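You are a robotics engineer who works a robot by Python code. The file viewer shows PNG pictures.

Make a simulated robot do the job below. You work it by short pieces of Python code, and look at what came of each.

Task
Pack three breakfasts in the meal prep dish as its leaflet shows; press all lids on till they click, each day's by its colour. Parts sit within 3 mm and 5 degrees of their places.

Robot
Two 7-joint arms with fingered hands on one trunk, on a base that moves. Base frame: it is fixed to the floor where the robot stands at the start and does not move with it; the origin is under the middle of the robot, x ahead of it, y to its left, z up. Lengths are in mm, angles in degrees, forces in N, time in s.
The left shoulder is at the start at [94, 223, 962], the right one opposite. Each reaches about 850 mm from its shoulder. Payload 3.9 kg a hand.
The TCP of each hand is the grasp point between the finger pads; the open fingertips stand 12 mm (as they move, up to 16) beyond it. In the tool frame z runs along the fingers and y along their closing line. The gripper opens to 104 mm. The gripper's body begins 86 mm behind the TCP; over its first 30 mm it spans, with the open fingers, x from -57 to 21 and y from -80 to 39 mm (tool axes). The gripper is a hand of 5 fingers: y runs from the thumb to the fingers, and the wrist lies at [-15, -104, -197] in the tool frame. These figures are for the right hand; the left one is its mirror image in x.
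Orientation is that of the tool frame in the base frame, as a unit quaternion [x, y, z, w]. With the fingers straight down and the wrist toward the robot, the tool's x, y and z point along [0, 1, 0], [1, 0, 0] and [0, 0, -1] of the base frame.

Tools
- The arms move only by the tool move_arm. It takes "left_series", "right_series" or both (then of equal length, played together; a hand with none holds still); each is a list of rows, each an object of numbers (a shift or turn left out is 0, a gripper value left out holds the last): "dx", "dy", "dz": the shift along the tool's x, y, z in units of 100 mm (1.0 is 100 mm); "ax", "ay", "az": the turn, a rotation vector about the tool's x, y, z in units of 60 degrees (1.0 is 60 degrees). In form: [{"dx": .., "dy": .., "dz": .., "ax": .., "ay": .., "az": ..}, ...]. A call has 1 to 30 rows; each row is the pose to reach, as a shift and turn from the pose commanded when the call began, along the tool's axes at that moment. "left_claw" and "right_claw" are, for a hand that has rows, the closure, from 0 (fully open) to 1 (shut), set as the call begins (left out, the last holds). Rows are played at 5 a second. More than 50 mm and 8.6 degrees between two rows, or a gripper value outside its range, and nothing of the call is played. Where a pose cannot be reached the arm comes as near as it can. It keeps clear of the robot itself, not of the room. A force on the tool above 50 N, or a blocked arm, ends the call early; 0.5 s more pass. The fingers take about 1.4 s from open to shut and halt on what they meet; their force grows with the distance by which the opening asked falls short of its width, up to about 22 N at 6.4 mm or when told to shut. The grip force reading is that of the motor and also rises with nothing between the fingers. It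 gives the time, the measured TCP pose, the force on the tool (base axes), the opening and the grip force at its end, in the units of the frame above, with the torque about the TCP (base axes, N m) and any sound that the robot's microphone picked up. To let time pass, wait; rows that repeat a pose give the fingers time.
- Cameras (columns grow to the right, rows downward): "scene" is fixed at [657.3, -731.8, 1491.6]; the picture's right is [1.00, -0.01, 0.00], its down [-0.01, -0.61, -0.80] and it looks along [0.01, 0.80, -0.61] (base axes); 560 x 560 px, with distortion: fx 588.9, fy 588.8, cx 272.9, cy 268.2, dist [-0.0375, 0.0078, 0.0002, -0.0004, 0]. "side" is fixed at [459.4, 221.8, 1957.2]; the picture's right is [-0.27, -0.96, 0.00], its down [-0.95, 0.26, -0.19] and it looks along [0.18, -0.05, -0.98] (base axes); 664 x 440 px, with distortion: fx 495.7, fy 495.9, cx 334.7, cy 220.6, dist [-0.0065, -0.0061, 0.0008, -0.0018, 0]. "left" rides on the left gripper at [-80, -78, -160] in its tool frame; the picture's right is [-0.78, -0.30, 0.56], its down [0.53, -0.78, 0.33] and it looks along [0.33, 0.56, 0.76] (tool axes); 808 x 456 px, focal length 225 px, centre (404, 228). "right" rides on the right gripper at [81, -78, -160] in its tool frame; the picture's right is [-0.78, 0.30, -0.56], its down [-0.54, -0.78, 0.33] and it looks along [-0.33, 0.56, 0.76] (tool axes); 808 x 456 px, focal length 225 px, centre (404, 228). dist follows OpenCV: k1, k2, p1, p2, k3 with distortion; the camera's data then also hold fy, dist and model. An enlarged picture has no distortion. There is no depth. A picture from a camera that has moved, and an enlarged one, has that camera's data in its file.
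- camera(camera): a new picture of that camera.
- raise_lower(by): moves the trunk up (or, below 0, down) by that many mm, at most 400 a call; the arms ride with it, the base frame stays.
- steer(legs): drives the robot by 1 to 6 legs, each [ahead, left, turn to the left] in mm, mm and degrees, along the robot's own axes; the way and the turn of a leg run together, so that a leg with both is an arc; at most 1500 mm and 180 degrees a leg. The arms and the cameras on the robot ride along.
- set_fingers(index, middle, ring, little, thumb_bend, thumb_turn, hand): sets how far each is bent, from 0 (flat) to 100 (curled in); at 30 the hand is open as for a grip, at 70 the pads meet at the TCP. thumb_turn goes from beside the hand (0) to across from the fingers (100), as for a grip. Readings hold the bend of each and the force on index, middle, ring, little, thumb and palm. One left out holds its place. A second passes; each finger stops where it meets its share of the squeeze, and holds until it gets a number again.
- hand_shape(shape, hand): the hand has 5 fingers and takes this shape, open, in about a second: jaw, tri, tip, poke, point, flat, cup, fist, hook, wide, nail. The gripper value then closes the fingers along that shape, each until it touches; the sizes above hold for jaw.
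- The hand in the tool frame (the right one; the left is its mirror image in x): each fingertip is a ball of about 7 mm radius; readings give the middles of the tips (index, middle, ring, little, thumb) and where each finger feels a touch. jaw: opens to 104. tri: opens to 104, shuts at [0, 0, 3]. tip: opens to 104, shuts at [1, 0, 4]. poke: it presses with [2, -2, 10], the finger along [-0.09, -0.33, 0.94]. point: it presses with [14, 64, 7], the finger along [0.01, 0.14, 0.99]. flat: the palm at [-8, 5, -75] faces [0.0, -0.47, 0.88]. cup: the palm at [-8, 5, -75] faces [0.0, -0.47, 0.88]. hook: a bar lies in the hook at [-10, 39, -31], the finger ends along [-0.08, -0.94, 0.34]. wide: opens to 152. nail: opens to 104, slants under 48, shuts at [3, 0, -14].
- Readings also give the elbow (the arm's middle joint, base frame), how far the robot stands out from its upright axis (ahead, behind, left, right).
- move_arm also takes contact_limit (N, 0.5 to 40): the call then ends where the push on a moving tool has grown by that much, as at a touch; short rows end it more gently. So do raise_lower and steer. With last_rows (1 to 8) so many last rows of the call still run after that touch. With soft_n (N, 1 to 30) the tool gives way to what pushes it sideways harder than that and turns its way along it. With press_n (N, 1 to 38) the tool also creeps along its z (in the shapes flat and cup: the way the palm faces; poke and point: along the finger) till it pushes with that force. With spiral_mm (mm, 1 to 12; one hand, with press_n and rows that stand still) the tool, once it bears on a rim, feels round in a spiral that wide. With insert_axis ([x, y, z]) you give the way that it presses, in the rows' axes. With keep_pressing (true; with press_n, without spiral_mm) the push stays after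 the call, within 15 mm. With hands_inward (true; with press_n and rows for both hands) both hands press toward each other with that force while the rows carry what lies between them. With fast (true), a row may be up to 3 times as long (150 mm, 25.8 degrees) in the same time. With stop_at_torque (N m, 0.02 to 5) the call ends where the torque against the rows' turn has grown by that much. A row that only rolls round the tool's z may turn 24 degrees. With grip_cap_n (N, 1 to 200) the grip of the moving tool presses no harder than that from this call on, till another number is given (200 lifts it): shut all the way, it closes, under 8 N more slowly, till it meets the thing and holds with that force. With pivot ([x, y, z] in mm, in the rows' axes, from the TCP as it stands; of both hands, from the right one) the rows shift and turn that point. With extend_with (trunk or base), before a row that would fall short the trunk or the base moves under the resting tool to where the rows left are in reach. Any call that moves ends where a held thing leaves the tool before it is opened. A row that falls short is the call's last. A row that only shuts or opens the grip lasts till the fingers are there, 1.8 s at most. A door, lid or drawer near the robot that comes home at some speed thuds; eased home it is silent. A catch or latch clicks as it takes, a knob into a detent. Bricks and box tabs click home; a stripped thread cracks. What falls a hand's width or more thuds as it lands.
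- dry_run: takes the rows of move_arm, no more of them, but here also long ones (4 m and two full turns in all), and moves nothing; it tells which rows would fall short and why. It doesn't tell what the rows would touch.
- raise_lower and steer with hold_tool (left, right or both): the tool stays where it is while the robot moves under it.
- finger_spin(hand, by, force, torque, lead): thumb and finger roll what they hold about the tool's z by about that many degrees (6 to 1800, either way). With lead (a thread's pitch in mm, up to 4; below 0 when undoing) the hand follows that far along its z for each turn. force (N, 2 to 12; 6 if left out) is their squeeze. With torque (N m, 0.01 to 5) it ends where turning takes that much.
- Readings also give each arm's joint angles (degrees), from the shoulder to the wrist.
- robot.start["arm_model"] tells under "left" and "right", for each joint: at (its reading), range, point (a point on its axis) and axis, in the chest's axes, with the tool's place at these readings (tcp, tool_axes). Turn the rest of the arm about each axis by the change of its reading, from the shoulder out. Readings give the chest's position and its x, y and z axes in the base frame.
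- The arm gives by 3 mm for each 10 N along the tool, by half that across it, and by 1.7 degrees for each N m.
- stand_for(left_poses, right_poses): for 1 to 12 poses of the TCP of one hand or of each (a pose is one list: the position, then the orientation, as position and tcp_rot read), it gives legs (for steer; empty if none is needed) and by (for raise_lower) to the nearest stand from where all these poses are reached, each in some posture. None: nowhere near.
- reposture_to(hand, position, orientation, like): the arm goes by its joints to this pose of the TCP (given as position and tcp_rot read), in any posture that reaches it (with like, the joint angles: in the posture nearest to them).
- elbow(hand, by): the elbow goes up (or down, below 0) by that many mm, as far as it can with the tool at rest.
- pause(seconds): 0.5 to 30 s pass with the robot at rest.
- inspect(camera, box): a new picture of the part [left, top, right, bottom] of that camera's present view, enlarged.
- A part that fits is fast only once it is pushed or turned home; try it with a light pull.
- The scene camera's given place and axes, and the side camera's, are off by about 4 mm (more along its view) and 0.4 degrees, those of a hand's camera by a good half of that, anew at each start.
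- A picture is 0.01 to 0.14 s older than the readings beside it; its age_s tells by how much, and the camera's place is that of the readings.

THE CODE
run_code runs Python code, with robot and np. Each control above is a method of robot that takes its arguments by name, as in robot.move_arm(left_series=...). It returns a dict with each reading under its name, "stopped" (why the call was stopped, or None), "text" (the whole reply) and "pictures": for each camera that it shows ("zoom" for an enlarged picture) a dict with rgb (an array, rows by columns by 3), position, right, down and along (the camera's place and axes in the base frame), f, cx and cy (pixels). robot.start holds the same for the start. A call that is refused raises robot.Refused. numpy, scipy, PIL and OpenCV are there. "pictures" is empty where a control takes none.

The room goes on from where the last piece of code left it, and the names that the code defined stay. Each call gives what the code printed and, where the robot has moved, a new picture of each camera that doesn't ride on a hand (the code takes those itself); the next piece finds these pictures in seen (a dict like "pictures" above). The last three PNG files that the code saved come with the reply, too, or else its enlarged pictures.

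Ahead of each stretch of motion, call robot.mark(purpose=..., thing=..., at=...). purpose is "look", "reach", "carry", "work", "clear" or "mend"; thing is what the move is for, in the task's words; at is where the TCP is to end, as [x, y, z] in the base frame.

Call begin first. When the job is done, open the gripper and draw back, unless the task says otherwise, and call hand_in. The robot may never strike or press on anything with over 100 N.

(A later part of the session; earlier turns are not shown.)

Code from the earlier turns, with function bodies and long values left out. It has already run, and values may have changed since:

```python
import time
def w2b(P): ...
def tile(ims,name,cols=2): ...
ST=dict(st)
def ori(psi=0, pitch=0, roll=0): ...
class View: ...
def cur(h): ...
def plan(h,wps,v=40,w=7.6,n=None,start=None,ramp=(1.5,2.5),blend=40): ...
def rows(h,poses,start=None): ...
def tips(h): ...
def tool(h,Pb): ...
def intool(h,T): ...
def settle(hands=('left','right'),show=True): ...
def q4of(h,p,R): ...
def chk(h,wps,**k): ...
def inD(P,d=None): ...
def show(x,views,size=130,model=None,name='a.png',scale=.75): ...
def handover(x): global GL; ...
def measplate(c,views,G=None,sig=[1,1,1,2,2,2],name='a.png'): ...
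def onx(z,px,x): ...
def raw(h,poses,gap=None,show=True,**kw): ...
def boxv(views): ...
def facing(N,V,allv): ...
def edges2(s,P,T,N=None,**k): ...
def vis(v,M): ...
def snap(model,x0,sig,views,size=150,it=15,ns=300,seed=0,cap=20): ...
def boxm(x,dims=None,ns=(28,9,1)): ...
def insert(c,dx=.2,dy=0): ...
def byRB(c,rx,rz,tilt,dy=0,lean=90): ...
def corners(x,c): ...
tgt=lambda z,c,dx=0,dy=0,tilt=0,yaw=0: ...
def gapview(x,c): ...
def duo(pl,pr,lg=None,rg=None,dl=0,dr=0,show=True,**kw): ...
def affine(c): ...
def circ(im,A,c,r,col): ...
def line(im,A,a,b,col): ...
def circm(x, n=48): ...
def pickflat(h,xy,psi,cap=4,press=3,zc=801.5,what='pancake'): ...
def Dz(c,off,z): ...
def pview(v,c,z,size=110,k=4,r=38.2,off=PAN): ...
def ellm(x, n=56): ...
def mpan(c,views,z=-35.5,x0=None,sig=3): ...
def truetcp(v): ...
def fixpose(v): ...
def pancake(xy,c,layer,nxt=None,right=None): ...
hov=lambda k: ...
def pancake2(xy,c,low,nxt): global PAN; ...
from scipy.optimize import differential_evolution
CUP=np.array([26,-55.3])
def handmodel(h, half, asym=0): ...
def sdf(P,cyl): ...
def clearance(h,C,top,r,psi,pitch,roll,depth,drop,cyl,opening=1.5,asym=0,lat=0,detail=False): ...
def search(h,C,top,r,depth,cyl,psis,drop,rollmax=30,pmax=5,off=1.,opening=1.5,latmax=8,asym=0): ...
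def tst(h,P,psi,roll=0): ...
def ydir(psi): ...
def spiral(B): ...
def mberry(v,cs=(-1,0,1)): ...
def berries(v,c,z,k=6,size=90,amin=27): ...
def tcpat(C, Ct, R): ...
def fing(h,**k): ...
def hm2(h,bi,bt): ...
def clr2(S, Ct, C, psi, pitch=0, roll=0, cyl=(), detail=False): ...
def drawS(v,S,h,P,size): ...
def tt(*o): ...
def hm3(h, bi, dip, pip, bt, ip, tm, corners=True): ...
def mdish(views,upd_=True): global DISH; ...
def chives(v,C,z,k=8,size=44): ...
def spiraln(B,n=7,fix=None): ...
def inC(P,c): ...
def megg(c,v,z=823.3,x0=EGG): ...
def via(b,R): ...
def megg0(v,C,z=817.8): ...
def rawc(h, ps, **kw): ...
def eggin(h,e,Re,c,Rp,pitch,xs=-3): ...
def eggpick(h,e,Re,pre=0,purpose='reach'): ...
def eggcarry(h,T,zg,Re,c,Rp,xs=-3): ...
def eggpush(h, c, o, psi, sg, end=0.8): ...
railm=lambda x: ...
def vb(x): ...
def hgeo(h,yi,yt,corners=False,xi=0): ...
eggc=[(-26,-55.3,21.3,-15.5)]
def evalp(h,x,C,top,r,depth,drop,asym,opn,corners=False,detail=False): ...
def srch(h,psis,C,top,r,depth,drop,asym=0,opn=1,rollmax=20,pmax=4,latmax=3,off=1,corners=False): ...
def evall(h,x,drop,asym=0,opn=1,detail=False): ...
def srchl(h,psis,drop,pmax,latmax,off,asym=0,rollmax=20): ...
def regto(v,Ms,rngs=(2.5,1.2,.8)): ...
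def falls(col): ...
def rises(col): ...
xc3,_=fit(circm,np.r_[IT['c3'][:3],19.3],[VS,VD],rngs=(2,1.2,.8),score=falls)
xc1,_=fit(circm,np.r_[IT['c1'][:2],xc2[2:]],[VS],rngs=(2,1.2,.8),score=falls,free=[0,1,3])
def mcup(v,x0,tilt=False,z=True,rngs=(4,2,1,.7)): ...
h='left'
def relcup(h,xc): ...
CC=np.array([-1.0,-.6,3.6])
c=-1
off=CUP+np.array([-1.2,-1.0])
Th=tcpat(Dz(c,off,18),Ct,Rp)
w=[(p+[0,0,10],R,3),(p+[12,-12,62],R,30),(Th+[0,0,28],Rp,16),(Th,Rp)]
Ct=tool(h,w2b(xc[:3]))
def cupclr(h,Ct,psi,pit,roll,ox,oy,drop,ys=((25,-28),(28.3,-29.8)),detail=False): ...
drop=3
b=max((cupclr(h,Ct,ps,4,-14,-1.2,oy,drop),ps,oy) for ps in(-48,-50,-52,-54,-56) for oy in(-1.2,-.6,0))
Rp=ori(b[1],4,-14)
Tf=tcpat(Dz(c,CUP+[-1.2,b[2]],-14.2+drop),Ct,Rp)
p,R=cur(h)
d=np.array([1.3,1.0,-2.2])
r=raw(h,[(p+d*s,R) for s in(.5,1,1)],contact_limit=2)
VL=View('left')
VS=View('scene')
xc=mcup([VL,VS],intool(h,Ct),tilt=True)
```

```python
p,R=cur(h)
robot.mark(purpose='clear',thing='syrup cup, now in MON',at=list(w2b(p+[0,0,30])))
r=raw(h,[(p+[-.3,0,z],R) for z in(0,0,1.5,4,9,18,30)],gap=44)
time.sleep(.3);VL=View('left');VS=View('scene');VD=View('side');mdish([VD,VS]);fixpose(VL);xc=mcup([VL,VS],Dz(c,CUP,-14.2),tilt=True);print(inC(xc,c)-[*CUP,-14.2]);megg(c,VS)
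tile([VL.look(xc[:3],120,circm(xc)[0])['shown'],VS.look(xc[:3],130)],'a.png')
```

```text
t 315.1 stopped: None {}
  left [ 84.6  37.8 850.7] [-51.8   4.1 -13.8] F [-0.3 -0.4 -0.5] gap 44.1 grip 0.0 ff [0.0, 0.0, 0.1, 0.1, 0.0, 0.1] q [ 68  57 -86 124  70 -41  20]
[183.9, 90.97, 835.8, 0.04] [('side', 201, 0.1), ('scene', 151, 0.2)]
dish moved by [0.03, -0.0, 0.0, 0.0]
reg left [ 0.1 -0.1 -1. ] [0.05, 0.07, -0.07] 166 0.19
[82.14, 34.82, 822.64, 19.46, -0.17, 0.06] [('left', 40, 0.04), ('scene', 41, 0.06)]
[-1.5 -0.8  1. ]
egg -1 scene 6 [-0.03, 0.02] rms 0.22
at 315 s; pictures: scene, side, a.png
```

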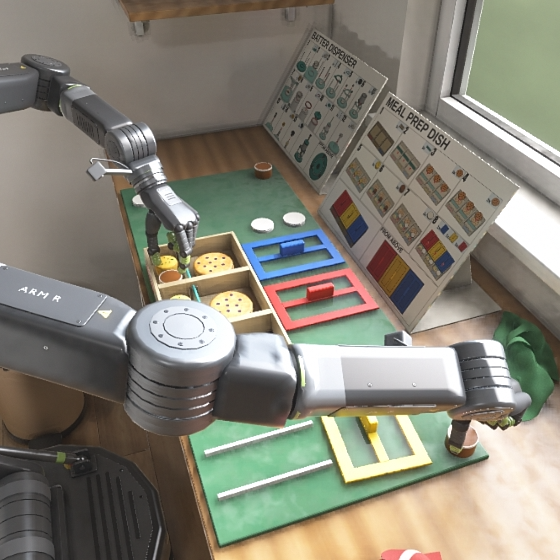

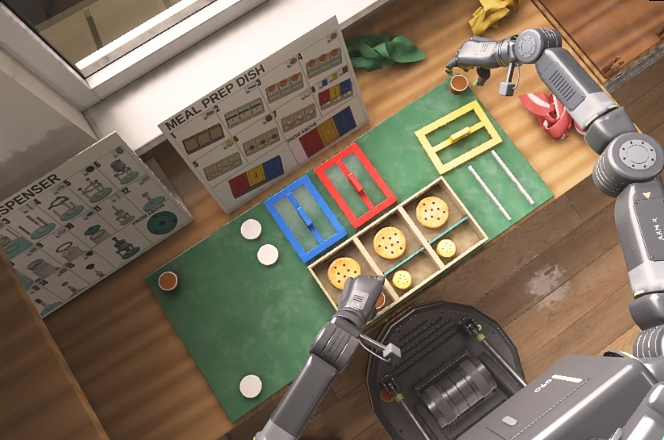

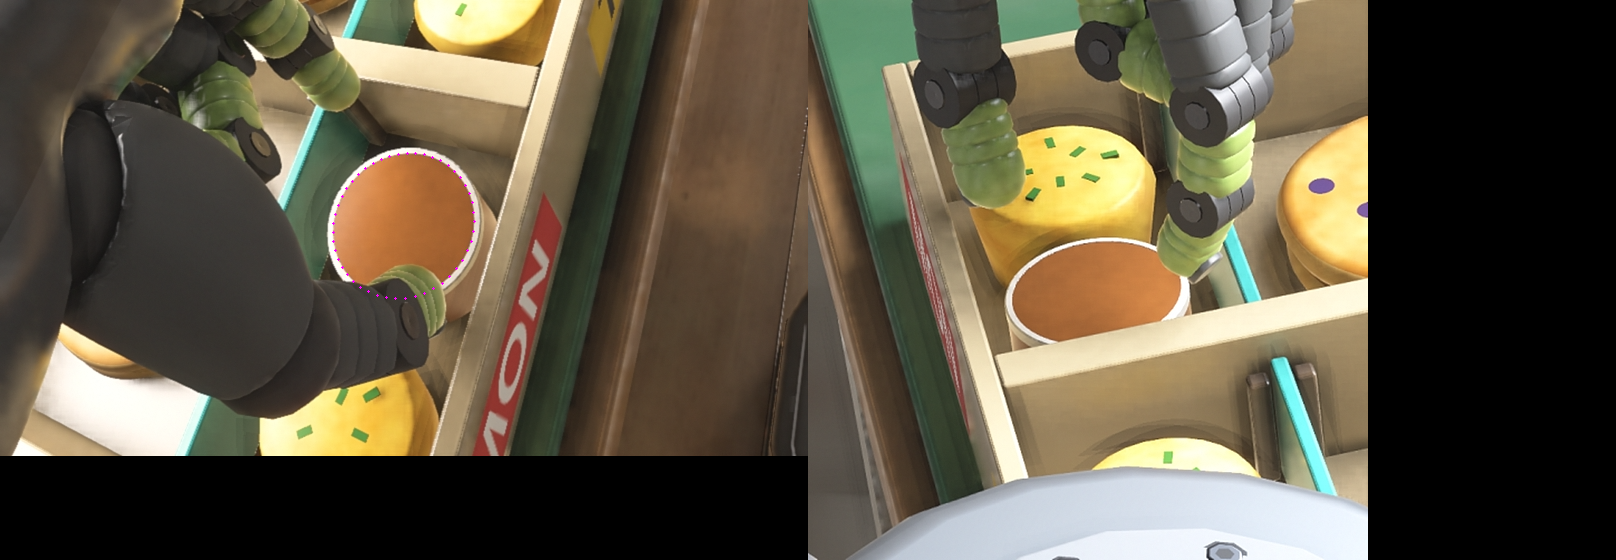

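```python
CTOP=-13.2
def ev2(h,x,drop,asym=0,detail=False):
    psi,pit,roll,lat,ox,oy=x;o=[]
    for yi,yt in((25,-28),(28,-29.8)):
        o.append(clr2(hgeo(h,yi+asym,yt+asym),np.array([lat,asym-.4,3.4]),[CUP[0]+ox,CUP[1]+oy,CTOP+drop-3-abs(np.tan(np.radians(pit)))*28],psi,pit,roll,eggc,detail))
    return o if detail else min(o)
def s2(h,psis,drop,asym=0,pm=6,rm=28,lm=3,of=1.2):
    s=differential_evolution(lambda x:-ev2(h,x,drop,asym),[psis,(-pm,pm),(-rm,rm),(-lm,lm),(-of,of),(-of,of)],maxiter=25,popsize=8,seed=2,polish=False)
    print(h,'asym',asym,'drop',drop,'clear %.1f'%-s.fun,np.round(s.x,1).tolist(),ev2(h,s.x,drop,asym,True)[1][1][:4]);return s.x
print('as done',ev2('left',[-52,4,-14,-1.2,-.7,-.2],0,detail=True))
for drop in(0,3):
    s2('right',(35,75),drop);s2('right',(105,145),drop)
s2('right',(35,75),0,asym=-16,pm=3,rm=8,lm=1)
```

```text
as done [(0.3, [(3, 4, 0.3), (17, 7, 0.6), (4, 3, 0.7), (5, 3, 0.7), (19, 2, 0.8)]), (-1.8, [(2, 4, -1.8), (3, 4, -1.7), (3, 3, -0.6), (4, 3, -0.6), (5, 3, -0.6)])]
right asym 0 drop 0 clear -2.0 [49.7, -5.9, -0.7, -1.8, -1.2, 1.2] [(18, 2, -2.0), (18, 1, -1.9), (20, 1, -1.0), (19, 1, -1.0)]
right asym 0 drop 0 clear -1.2 [127.9, -5.8, 8.0, 2.8, -1.2, -1.1] [(17, 3, -1.2), (17, 4, -1.2), (16, 4, -1.1), (7, 2, -1.0)]
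right asym 0 drop 3 clear -1.3 [51.1, -5.9, -3.2, -1.7, -1.1, 1.0] [(18, 2, -1.3), (18, 1, -1.3), (17, 2, -0.7), (17, 1, -0.5)]
right asym 0 drop 3 clear -0.7 [125.7, -4.9, 26.9, -2.5, -1.1, -1.1] [(16, 4, -0.7), (17, 1, -0.6), (18, 1, -0.5), (16, 1, -0.3)]
right asym -16 drop 0 clear 1.3 [52.8, -2.9, -7.3, -0.8, -1.1, 1.1] [(18, 2, 1.3), (18, 1, 1.4), (4, 3, 1.4), (5, 3, 1.4)]
at 315 s; pictures: none, as the robot has not moved
```

```python
for drop in(0,2):
  for pit in(-6,-9):
    f=lambda x:[x[0],pit,x[1],x[2],-.5,-.3]
    s=differential_evolution(lambda x:-ev2('right',f(x),drop),[(110,140),(-10,28),(-2.5,2.5)],maxiter=20,popsize=8,seed=2,polish=False)
    d=ev2('right',f(s.x),drop,detail=True);print(drop,pit,np.round(s.x,1),d[0][0],d[1][0],d[1][1][:4])
for roll in(0,8,15):
    print(roll,[(ps,round(q4of('right',tcpat(xc3[:3]+[0,0,-6],CC,ori(ps,-6,roll)),ori(ps,-6,roll)))) for ps in(-20,-10,0,10,20,30)])
```

```text
0 -6 [129.3   6.    2.4] -0.9 -1.9 [(7, 2, -1.9), (16, 4, -1.9), (17, 3, -1.8), (17, 4, -1.6)]
0 -9 [125.4  18.4  -2.5] -0.6 -1.4 [(18, 1, -1.4), (17, 4, -1.4), (7, 2, -1.4), (16, 4, -1.3)]
2 -6 [129.9   7.    2.5] -0.8 -1.5 [(17, 3, -1.5), (16, 4, -1.5), (6, 2, -1.4), (7, 2, -0.8)]
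2 -9 [124.1  21.7  -2.5] -0.2 -1.0 [(18, 1, -1.0), (16, 4, -1.0), (17, 1, -1.0), (16, 1, -0.8)]
0 [(-20, 43), (-10, 42), (0, 39), (10, 33), (20, 23), (30, 20)]
8 [(-20, 44), (-10, 39), (0, 31), (10, 20), (20, 20), (30, 20)]
15 [(-20, 44), (-10, 35), (0, 20), (10, 20), (20, 20), (30, 20)]
at 315 s; pictures: none, as the robot has not moved
```

```python
settle(show=False);Rr=ori(8,-3,-5);CR=np.array([2.3,-15.5,3.6]);xr=np.array([557.5,349.5,815.8])
Tr=tcpat(xr+[0,0,-4.6],CR,Rr);wr=[(Tr+[0,0,16],Rr,4),(Tr,Rr)]
Rl=ori(10,4,-14);CC=np.array([-1.0,-.6,3.6]);Tl=tcpat(xc1[:3]+[1,-1,-5.0],CC,Rl);p,R=cur('left')
wl=[(p+[-4,0,24],R,14),(Tl+[30,-30,58],ori(4,4,-14),30),(Tl+[0,0,19],Rl)]
chk('left',wl);chk('right',wr,v=10);print(q4of('left',Tl,Rl),q4of('right',Tr,Rr));assert min(q4of('left',Tl,Rl),q4of('right',Tr,Rr))>30
robot.mark(purpose='reach',thing='syrup cups',at=list(w2b(Tr)))
pl=plan('left',wl,ramp=(2,3));pr=plan('right',wr,v=8,w=5,ramp=(1.5,2))
duo(pl,pr,lg=54,rg=80,dr=len(pl)-len(pr),grip_cap_n=200)
time.sleep(.6);VL=View('left');VR=View('right')
xr=mcup(VR,xr);relcup('right',xr);print(ST['right_fingertips']);xl=mcup(VL,xc1[:3]+[1,-1,0])
tile([VR.look(xr[:3],120,circm(xr)[0])['shown'],VL.look(xl[:3],120,circm(xl)[0])['shown']],'a.png')
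```

```text
left [(124, 20), (123, 21), (119, 25), (116, 28), (111, 33), (107, 37), (101, 43), (96, 48), (89, 55), (82, 61), (75, 69), (66, 64), (55, 54), (48, 46), (45, 43)] [ 71  48 -72  45  90 -38   4] elbow [-282.1  -85.4 1069.4]
right [(28, 27), (34, 32), (37, 36), (39, 38), (38, 36), (37, 35), (37, 35)] [  83   34 -100   37   96  -39   -5] elbow [ 562.9  -19.7 1099.4]
42.02194295926842 36.8564429193526
t 318.9 stopped: None {}
  left [-289.6  336.2  831.5] [ 10.    3.7 -13.7] F [-0.1  0.3  1. ] gap 52.7 grip 0.1 ff [0.0, 0.0, 0.0, 0.1, 0.0, 0.1] q [ 73  48 -77  44  94 -37   4]
  right [556.9 365.6 818. ] [ 7.8 -2.9 -5.2] F [-1.1  0.3  0.3] gap 82.3 grip 0.0 ff [0.0, 0.0, 0.0, 0.0, 0.1, 0.0] q [  87   34 -112   39  105  -36   -5]
[559.23, 347.85, 817.18, 19.46, 0.0, 0.0] [('right', 48, 0.0)]
cup in tool [  0.3 -16.6   0.7] ball depths [7.2 0.5] mid offset [-2.  16.3]
[[0.4, 47.3, 4.5], [-7.9, -3.2, -46.9], [-25.0, -7.3, -54.8], [-37.1, -8.5, -61.2], [0.4, -47.4, 2.8]]
[-284.08, 335.44, 816.49, 19.46, 0.0, 0.0] [('left', 48, 0.0)]
at 319 s; pictures: scene, side, a.png
```

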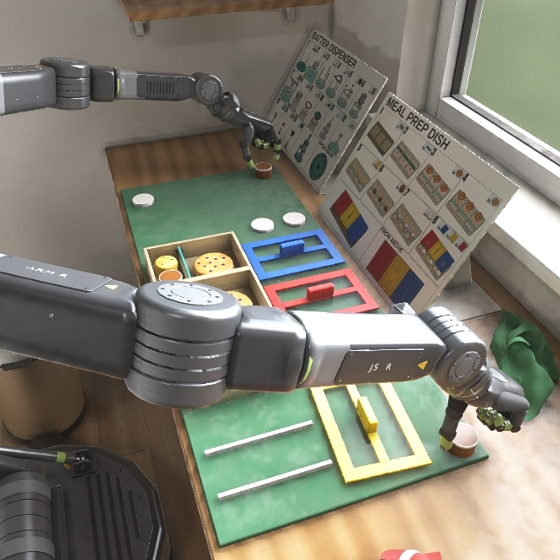

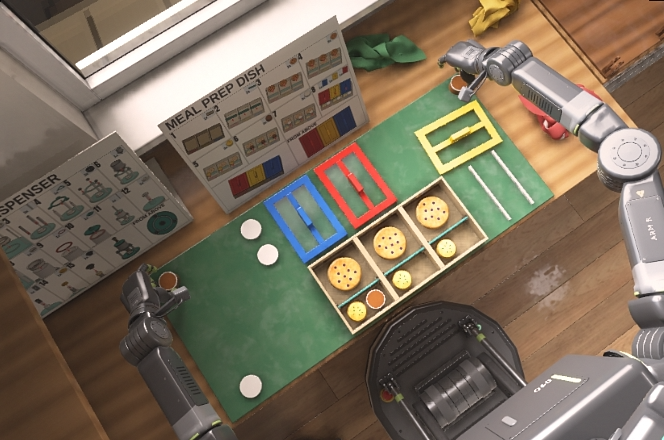

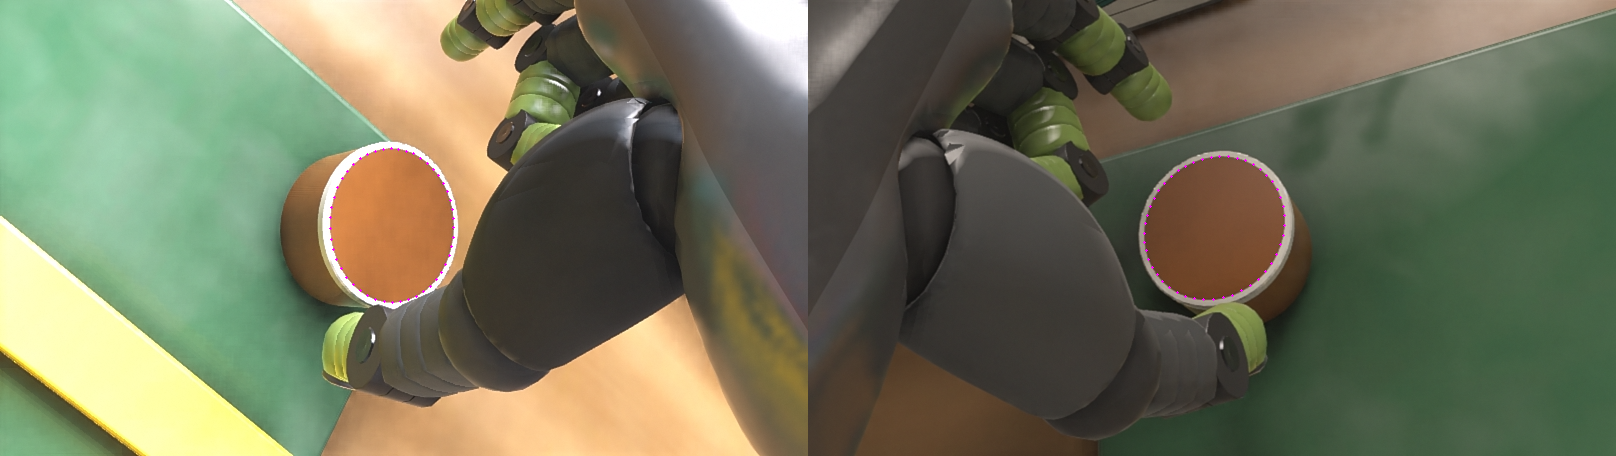

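```python
Tr=tcpat(xr[:3]+[0,0,-5.6],[2.0,-17.6,3.6],Rr);print(Tr-cur('right')[0])
Tl=tcpat(xl[:3]+[0,0,-5.0],CC,Rl)
pl=plan('left',[(Tl+[0,0,12],Rl,3),(Tl,Rl)],v=8,ramp=(1,2));pr=plan('right',[(Tr,Rr)],n=len(pl))
duo(pl,pr)
time.sleep(.5);VL=View('left');VR=View('right')
xr=mcup(VR,xr);relcup('right',xr);xl=mcup(VL,xl);relcup('left',xl);print(tcpat(xl[:3]+[0,0,-5.0],CC,Rl)-cur('left')[0])
tile([VR.look(xr[:3],120,circm(xr)[0])['shown'],View('scene').look(xr[:3],110)],'a.png')
```

```text
[ 1.2  1.3 -2.6]
t 320.6 stopped: None {}
  left [-284.6  335.4  815.5] [  9.9   4.  -14.1] F [ 0.3  0.1 -0.6] gap 52.7 grip 0.0 ff [0.0, 0.0, 0.0, 0.0, 0.0, 0.0] q [ 71  48 -76  45  94 -35   4]
  right [557.6 366.3 814.5] [ 7.9 -2.8 -5. ] F [0.4 0.7 0.5] gap 82.3 grip 0.2 ff [0.0, 0.0, 0.0, 0.1, 0.1, 0.1] q [  87   34 -112   38  105  -36   -6]
[558.22, 349.26, 817.25, 19.46, 0.0, 0.0] [('right', 48, 0.0)]
cup in tool [  1.4 -17.8  -1.9] ball depths [9.7 3. ] mid offset [-0.8 17.5]
[-285.09, 335.25, 816.15, 19.46, 0.0, 0.0] [('left', 48, 0.01)]
cup in tool [-0.2  0.1 -0.9] ball depths [2.8 6.2] mid offset [ 0.8 -0.1]
[-1.9  0.1 -0.8]
at 321 s; pictures: scene, side, a.png
```

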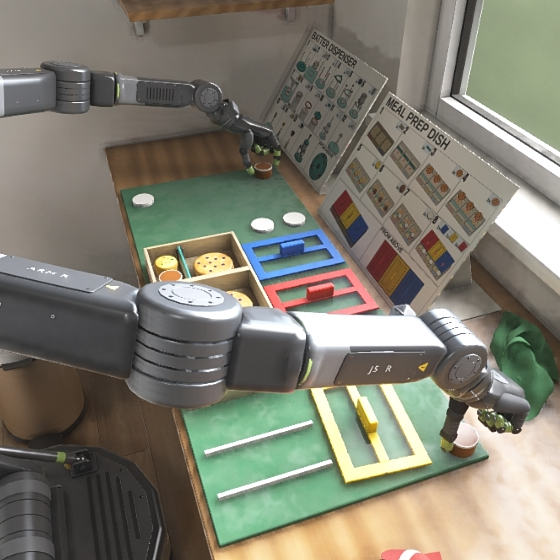

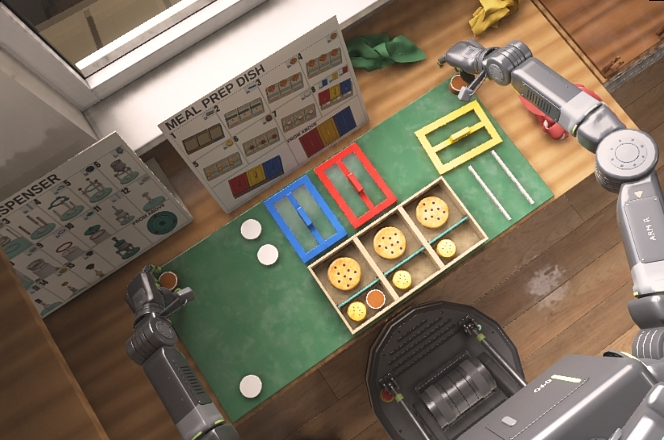

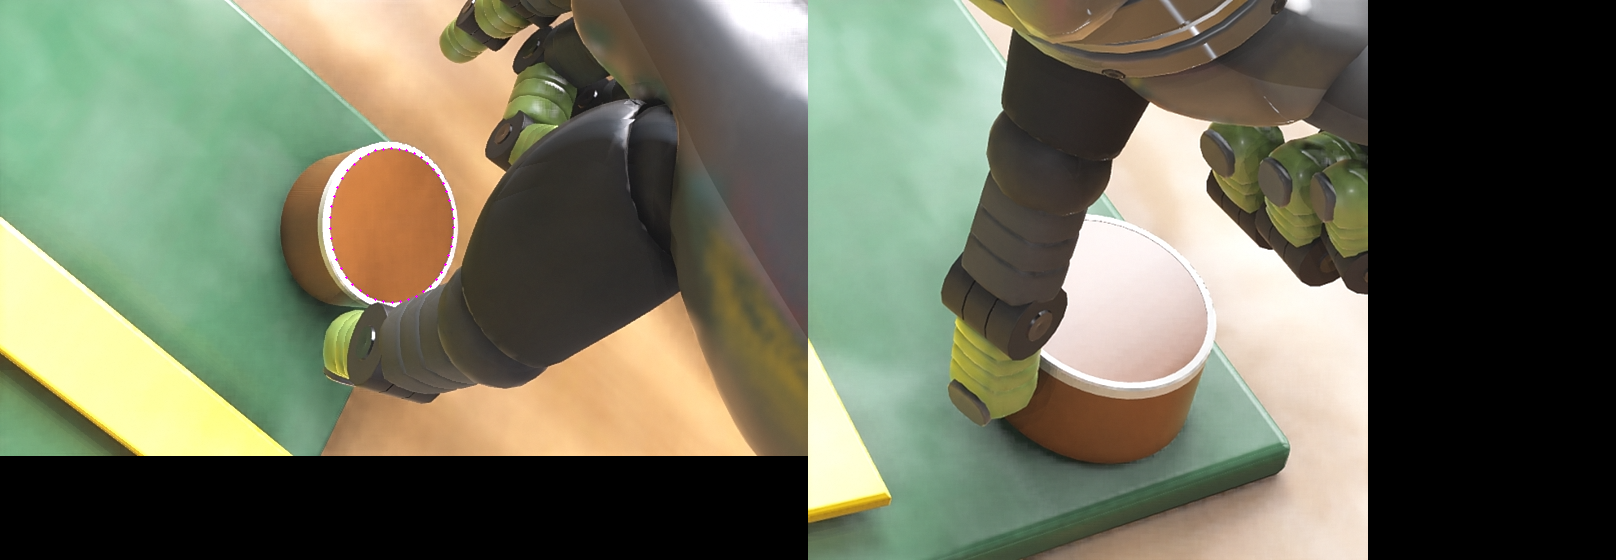

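```python
r=fing('right',index=70)
p,R=cur('left');q=p+[-1.8,0,-.5]
r=raw('left',[(q,R)]*5,gap=0,grip_cap_n=4);print(r['left_fingertips'],r['right_fingertips'],r['right_finger forces'])
time.sleep(.3);VL=View('left');VR=View('right')
xr=mcup(VR,xr,tilt=True);relcup('right',xr);xl=mcup(VL,xl,tilt=True);relcup('left',xl)
tile([VR.look(xr[:3],120,circm(xr)[0])['shown'],VL.look(xl[:3],120,circm(xl)[0])['shown']],'a.png')
```

```text
t 321.9 right bend [62.0, 93.0, 95.0, 96.0, 40.0, 99.0] ff [0.1, 0.0, 0.0, 0.0, 0.1, 0.0] gap 47.7 tips [5.7, 15.5, 5.9] [0.4, -47.4, 2.8] touch None None
t 323.4 stopped: None {}
  left [-285.   336.6  815.5] [ 10.1   4.1 -14. ] F [ 0.8 -0.5  0.7] gap 39.0 grip 4.1 ff [3.2, 0.1, 0.1, 0.0, 3.2, 0.0] q [ 71  48 -76  44  94 -35   3]
  >> ['left_mean force: [0.03, 0.09, 0.12]', 'left_touch: [[0.0, 19.4, 2.7], -, -, -, [0.3, -20.7, 3.0]]']
[[0.3, 24.9, 4.3], [8.2, -3.6, -52.4], [24.9, -6.5, -60.3], [35.8, -8.0, -65.6], [0.2, -27.0, 3.6]] [[6.1, 8.0, 3.7], [-7.9, -3.2, -46.9], [-25.0, -7.3, -54.8], [-37.1, -8.5, -61.2], [0.4, -47.4, 2.8]] [0.1, 0.0, 0.0, 0.1, 0.2, 0.1]
[558.61, 347.3, 817.49, 19.46, 0.05, -0.02] [('right', 40, 0.01)]
cup in tool [  1.3 -19.9  -2. ] ball depths [7.6 3.2] mid offset [-1.4 -0.3]
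[-284.67, 336.15, 816.37, 19.46, 0.02, -0.25] [('left', 48, 0.0)]
cup in tool [-1.1  0.3 -1.3] ball depths [4.1 6.9] mid offset [ 0.1 -1. ]
at 323 s; pictures: scene, side, a.png
```

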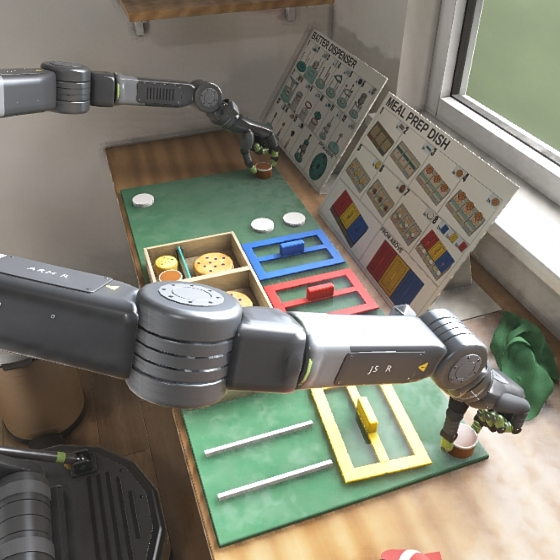

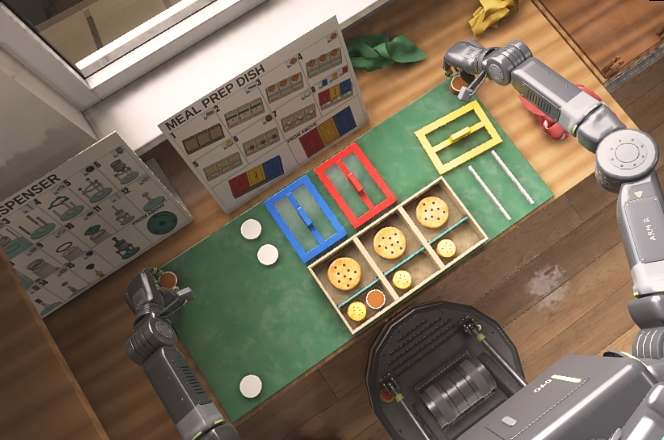

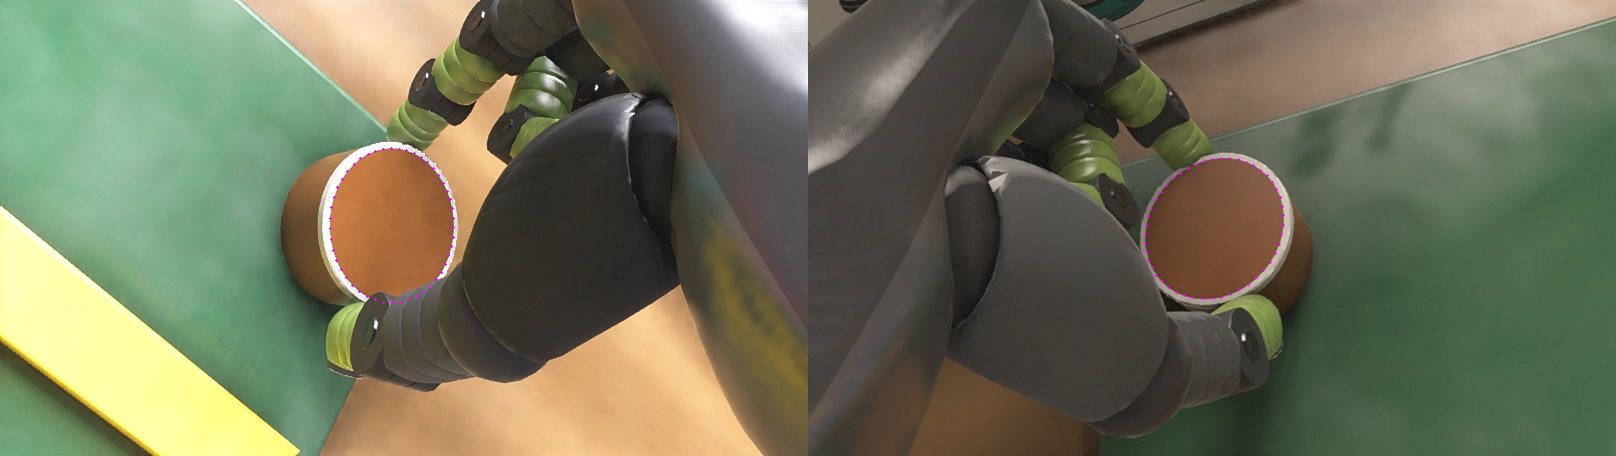

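```python
r=fing('right',index=70.5,thumb_bend=42);time.sleep(.3)
VR=View('right');xr=mcup(VR,xr,tilt=True);relcup('right',xr)
tile([VR.look(xr[:3],120,circm(xr)[0])['shown'],View('scene').look(xr[:3],110)],'a.png')
```

```text
t 324.6 right bend [70.0, 93.0, 95.0, 96.0, 42.0, 100.0] ff [3.9, 0.0, 0.1, 0.0, 3.9, 0.0] gap 37.8 tips [6.5, 6.3, 2.7] [-2.5, -45.9, 2.7] touch [[4.9, 0.8, 4.6], None, None, None, [-0.9, -39.7, 2.0]] None
[560.05, 347.82, 817.58, 19.46, 1.07, -0.39] [('right', 40, 0.01)]
cup in tool [  0.4 -19.5  -2.2] ball depths [6.8 3.3] mid offset [-1.1 -0.7]
at 325 s; pictures: scene, side, a.png
```

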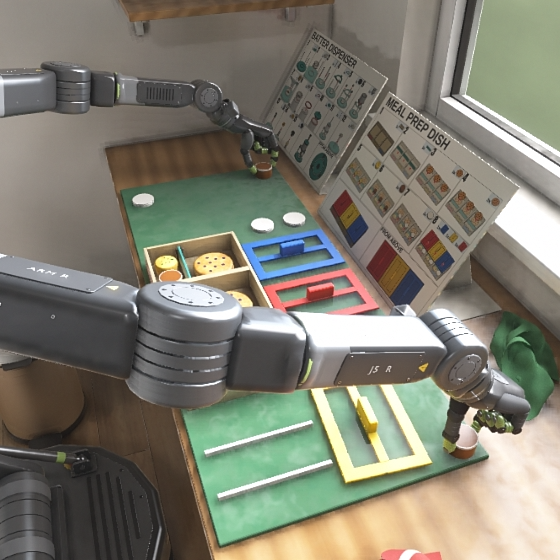

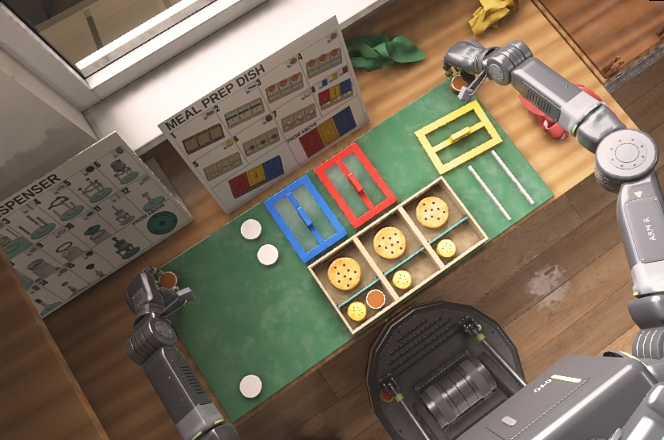

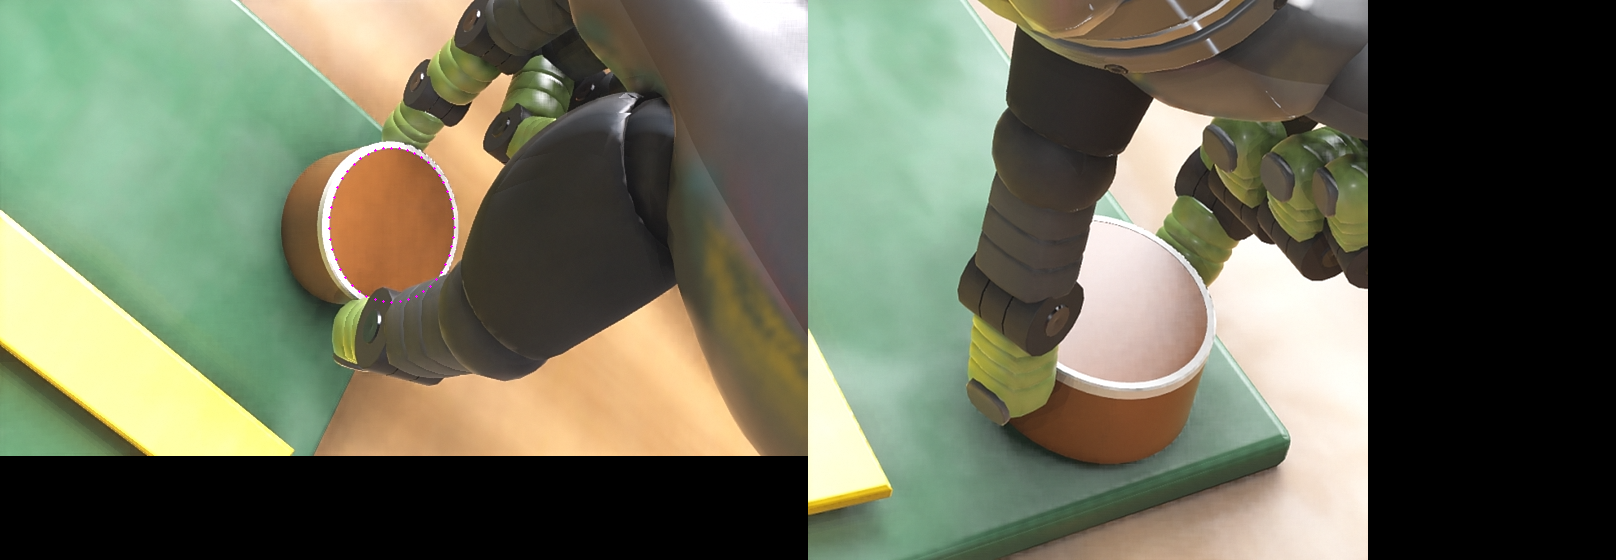

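```python
CtR=tool('right',w2b(xr[:3]));CtL=tool('left',w2b(xl[:3]))
def geoR(yi,bt):
    bi=np.array([6.3,yi,3.5]);dip=bi+[.3,8.2,-14.3];pip=dip+[1.2,8.5+(11-yi)*.25,-24];bt=np.array(bt);ip=bt+[0,-2.3,-23]
    return hm3('right',bi,dip,pip,bt,ip,ip+[0,1,-31],False)
for ps in(38,41,44,47,50):
    print(ps,[clr2(geoR(*g),CtR,[CUP[0],CUP[1],CTOP+.5],ps,-3,-5,eggc,True) for g in((6.3,[-2.5,-45.9,2.7]),(12,[-1.5,-47.5,2.7]))])
RpR=ori(44,-3,-5);RpL=ori(-52,4,-14)
ThR=tcpat(Dz(1,CUP,19),CtR,RpR);ThL=tcpat(Dz(0,CUP+[-1,-.5],19),CtL,RpL)
p,R=cur('left');wl=[(p+[0,0,10],R,3),(p+[12,-12,62],R,30),(ThL+[0,0,28],RpL,16),(ThL,RpL)]
p,R=cur('right');wr=[(p+[0,0,10],R,3),(p+[-8,-12,62],R,30),(ThR+[0,0,28],RpR,16),(ThR,RpR)]
chk('left',wl);chk('right',wr)
pl=plan('left',wl,v=34,ramp=(3.5,4));pr=plan('right',wr,n=len(pl),ramp=(3.5,4))
print(robot.dry_run(left_series=rows('left',pl),right_series=rows('right',pr))['text'][:400])
```

```text
38 [(-0.3, [(18, 2, -0.3), (4, 3, -0.1), (5, 3, -0.1), (17, 2, 0.4), (6, 3, 1.0)]), (-4.6, [(5, 3, -4.6), (4, 3, -4.6), (3, 3, -3.0), (18, 2, -2.1), (17, 2, -1.5)])]
41 [(0.7, [(18, 2, 0.7), (4, 3, 1.3), (5, 3, 1.3), (17, 2, 1.4), (6, 3, 2.1)]), (-3.0, [(5, 3, -3.0), (4, 3, -3.0), (3, 3, -1.4), (18, 2, -1.1), (6, 3, -0.7)])]
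44 [(1.7, [(18, 2, 1.7), (18, 1, 2.4), (17, 1, 2.4), (17, 2, 2.5), (16, 1, 2.5)]), (-1.3, [(5, 3, -1.3), (4, 3, -1.3), (18, 2, -0.1), (3, 3, 0.1), (6, 3, 0.3)])]
47 [(1.4, [(18, 1, 1.4), (17, 1, 1.5), (16, 1, 1.6), (15, 1, 1.7), (2, 7, 2.2)]), (0.4, [(5, 3, 0.4), (4, 3, 0.4), (18, 1, 1.0), (17, 1, 1.0), (18, 2, 1.0)])]
50 [(0.6, [(18, 1, 0.6), (17, 1, 0.6), (16, 1, 0.8), (2, 7, 0.8), (15, 1, 0.9)]), (-0.6, [(2, 7, -0.6), (18, 1, -0.0), (17, 1, 0.0), (1, 7, 0.1), (16, 1, 0.2)])]
left [(45, 44), (55, 53), (65, 63), (74, 67), (81, 63), (87, 56), (93, 51), (98, 46), (103, 41), (107, 37), (111, 33), (114, 30), (116, 28), (118, 26), (120, 24), (120, 24), (120, 24), (119, 25), (118, 26)] [ 68  34 -85 118  54 -50  41] elbow [-218.8  -46.  1034.7]
right [(39, 37), (48, 35), (62, 33), (74, 33), (84, 33), (93, 33), (101, 34), (108, 36), (115, 29), (121, 23), (127, 17), (132, 12), (132, 12), (132, 12)] [  88   59 -107  132   47  -52   42] elbow [ 665.4 -109.9 1131.3]
every row is in reach
left fingertips at the last pose, as now bent (base frame): [[533.0, -6.0, 852.0], [518.0, 29.0, 906.0], [525.0, 46.0, 908.0], [531.0, 58.0, 911.0], [489.0, 22.0, 850.0]]
right fingertips at the last pose, as now bent (base frame): [[562.0, -89.0, 846.0], [567.0, -99.0, 898.0], [580.0, -110.0, 907.0], [590.0, -116.0, 916.0], [545.0, -139.0, 850.0]]
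at 325 s; pictures: scene, side
```

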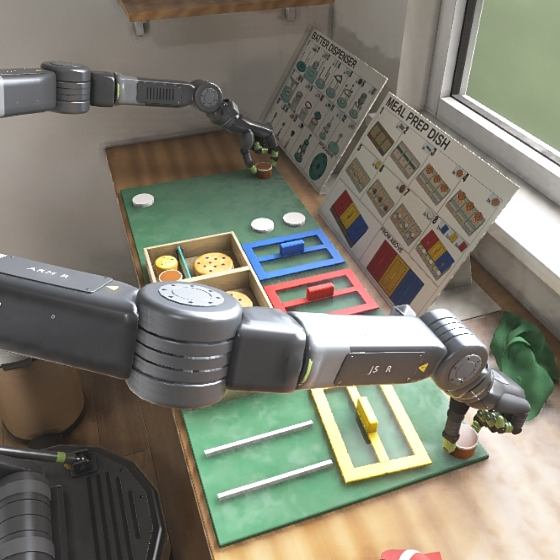

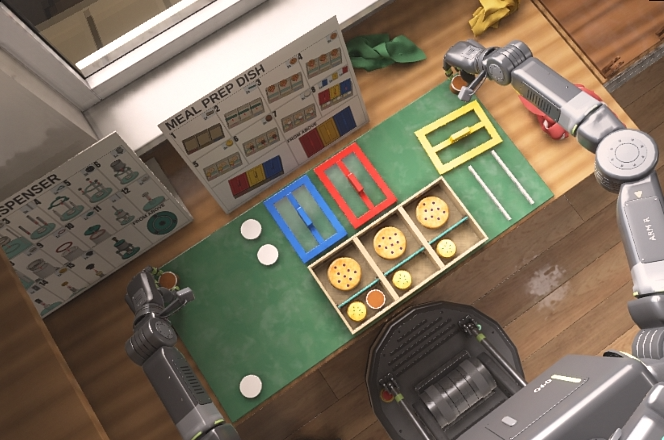

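```python
RpR=ori(47,-3,-5);ThR=tcpat(Dz(1,CUP,19),CtR,RpR)
p,R=cur('right');wr=[(p+[0,0,10],R,3),(p+[-8,-12,62],R,30),(ThR+[0,0,28],RpR,16),(ThR,RpR)];pr=plan('right',wr,n=len(pl),ramp=(3.5,4))
robot.mark(purpose='carry',thing='syrup cups into TUE and WED',at=list(w2b(ThL-[0,0,32])))
r=duo(pl,pr);assert not r['stopped']
time.sleep(.6);VL=View('left');VR=View('right');fixpose(VL);fixpose(VR)
xl=mcup(VL,intool('left',CtL),tilt=True);relcup('left',xl);print(inC(xl,0)-[*CUP,CTOP])
xr=mcup(VR,intool('right',CtR),tilt=True);relcup('right',xr);print(inC(xr,1)-[*CUP,CTOP]);print(ST['left_fingertips'],ST['right_fingertips'])
VD=View('side')
tile([VL.look(xl[:3],140,circm(xl)[0])['shown'],VR.look(xr[:3],140,circm(xr)[0])['shown'],VD.look((xl[:3]+xr[:3])/2,220)],'a.png')
```

```text
t 330.3 stopped: None {}
  left [208.8  33.4 855.9] [-52.2   4.4 -14.3] F [ 0.5  0.3 -0.2] gap 38.5 grip 4.4 ff [3.1, 0.0, 0.0, 0.0, 3.1, 0.1] q [ 72  35 -89 119  54 -48  43]
  right [323.9  49.7 850.2] [47.  -2.8 -5.3] F [ 0.  0. -1.] gap 37.8 grip 3.4 ff [3.9, 0.0, 0.0, 0.1, 3.9, 0.0] q [ 102   56 -122  131   46  -44   46]
  >> ['left_touch: [[-0.7, 19.7, 2.7], -, -, -, [0.3, -21.2, 2.4]]', 'right_touch: [[3.6, 1.6, 4.5], -, -, -, [-1.5, -40.0, 2.1]]']
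reg left [-0.7 -0.5  0. ] [-0.02, 0.02, 0.04] 107 0.19
reg right [ 0.4 -0.2 -0.6] [0.0, 0.04, 0.01] 112 0.2
[208.56, 33.59, 855.17, 19.46, 0.59, -0.34] [('left', 47, 0.0)]
cup in tool [-1.   0.4 -0.9] ball depths [3.6 6.6] mid offset [-0.8 -0.7]
[-1.4 -2.1 32.6]
[337.05, 35.55, 853.09, 19.46, 1.21, 0.03] [('right', 41, 0.01)]
cup in tool [  0.3 -19.5  -2.2] ball depths [6.9 3.3] mid offset [-0.4 -1.3]
[ 0.8 -0.2 30.5]
[[0.3, 24.9, 4.3], [8.2, -2.7, -54.7], [25.3, -6.2, -62.3], [36.6, -6.7, -67.7], [0.2, -27.0, 3.6]] [[6.5, 6.3, 2.7], [-7.9, -3.2, -46.9], [-25.0, -7.3, -54.8], [-37.1, -8.5, -61.2], [-2.5, -45.9, 2.7]]
at 330 s; pictures: scene, side, a.png
```

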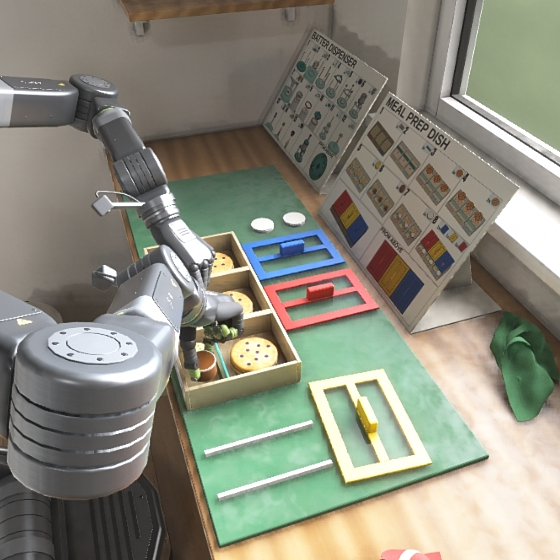

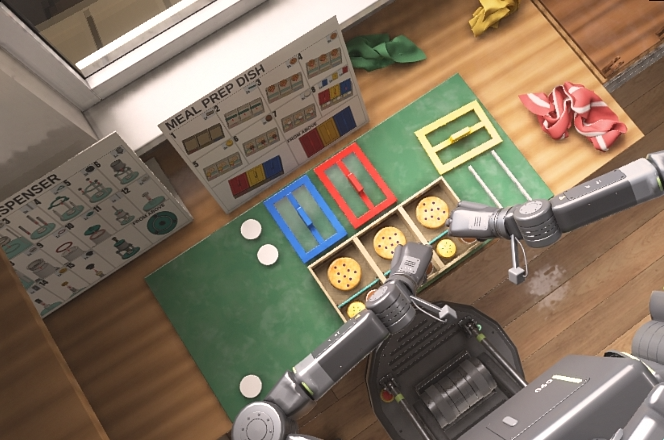

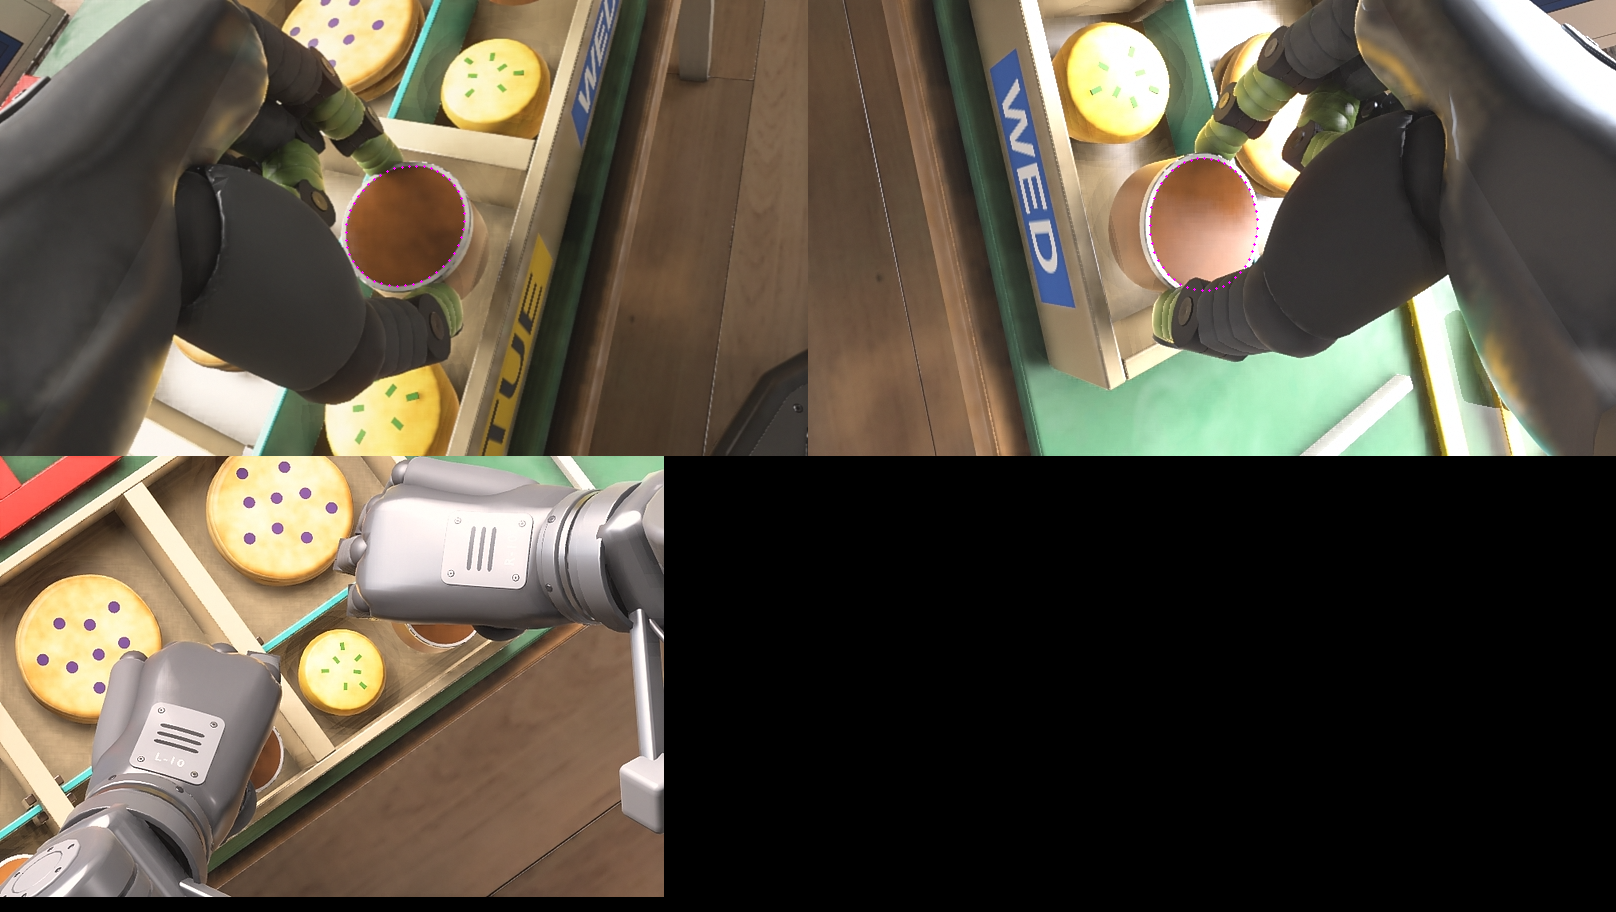

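```python
CtR=tool('right',w2b(xr[:3]));CtL=tool('left',w2b(xl[:3]))
RpL=ori(-53,4,-14)
TfL=tcpat(Dz(0,CUP+[-.8,-.5],CTOP+1.5),CtL,RpL);TfR=tcpat(Dz(1,CUP+[0,.2],CTOP+1.2),CtR,RpR)
pl=plan('left',[(TfL+[0,0,24],RpL,1),(TfL,RpL)],v=5,ramp=(1,1));pr=plan('right',[(TfR+[0,0,24],RpR,1),(TfR,RpR)],n=len(pl),ramp=(1,1))
r=duo(pl,pr,contact_limit=2.5)
time.sleep(.4);VL=View('left');VR=View('right');fixpose(VL);fixpose(VR)
xl=mcup(VL,intool('left',CtL),tilt=True);print(inC(xl,0)-[*CUP,CTOP])
xr=mcup(VR,intool('right',CtR),tilt=True);print(inC(xr,1)-[*CUP,CTOP])
tile([VL.look(xl[:3],120,circm(xl)[0])['shown'],VR.look(xr[:3],120,circm(xr)[0])['shown'],View('scene').look(xr[:3],140)],'a.png')
```

```text
t 332.4 stopped: None {}
  left [208.6  35.8 822.7] [-52.7   3.9 -14. ] F [-0.2 -0.2  0.6] gap 38.5 grip 4.8 ff [3.1, 0.1, 0.0, 0.0, 3.2, 0.0] q [ 69  34 -92 116  52 -44  42]
  right [321.8  49.3 820.8] [47.  -2.8 -5.3] F [-0.2  0.1  0. ] gap 38.4 grip 2.0 ff [1.7, 0.0, 0.0, 0.0, 1.7, 0.0] q [  96   55 -122  129   40  -43   48]
  >> ['left_touch: [[-0.4, 20.8, 3.4], -, -, -, [-0.4, -20.8, 2.8]]', 'right_touch: [[5.7, 2.4, 5.5], -, -, -, [-1.8, -38.3, 2.5]]']
reg left [ 1.4 -0.5 -0.7] [-0.06, 0.07, -0.03] 114 0.19
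reg right [-0.1  0.9  0.2] [0.03, -0.03, -0.04] 63 0.24
[208.49, 35.71, 823.6, 19.46, 0.58, 0.05] [('left', 48, 0.0)]
[-1.4  0.   1. ]
[332.46, 38.65, 825.4, 19.46, -1.14, -4.12] [('right', 46, 0.01)]
[-3.8  2.9  2.8]
at 332 s; pictures: scene, side, a.png
```

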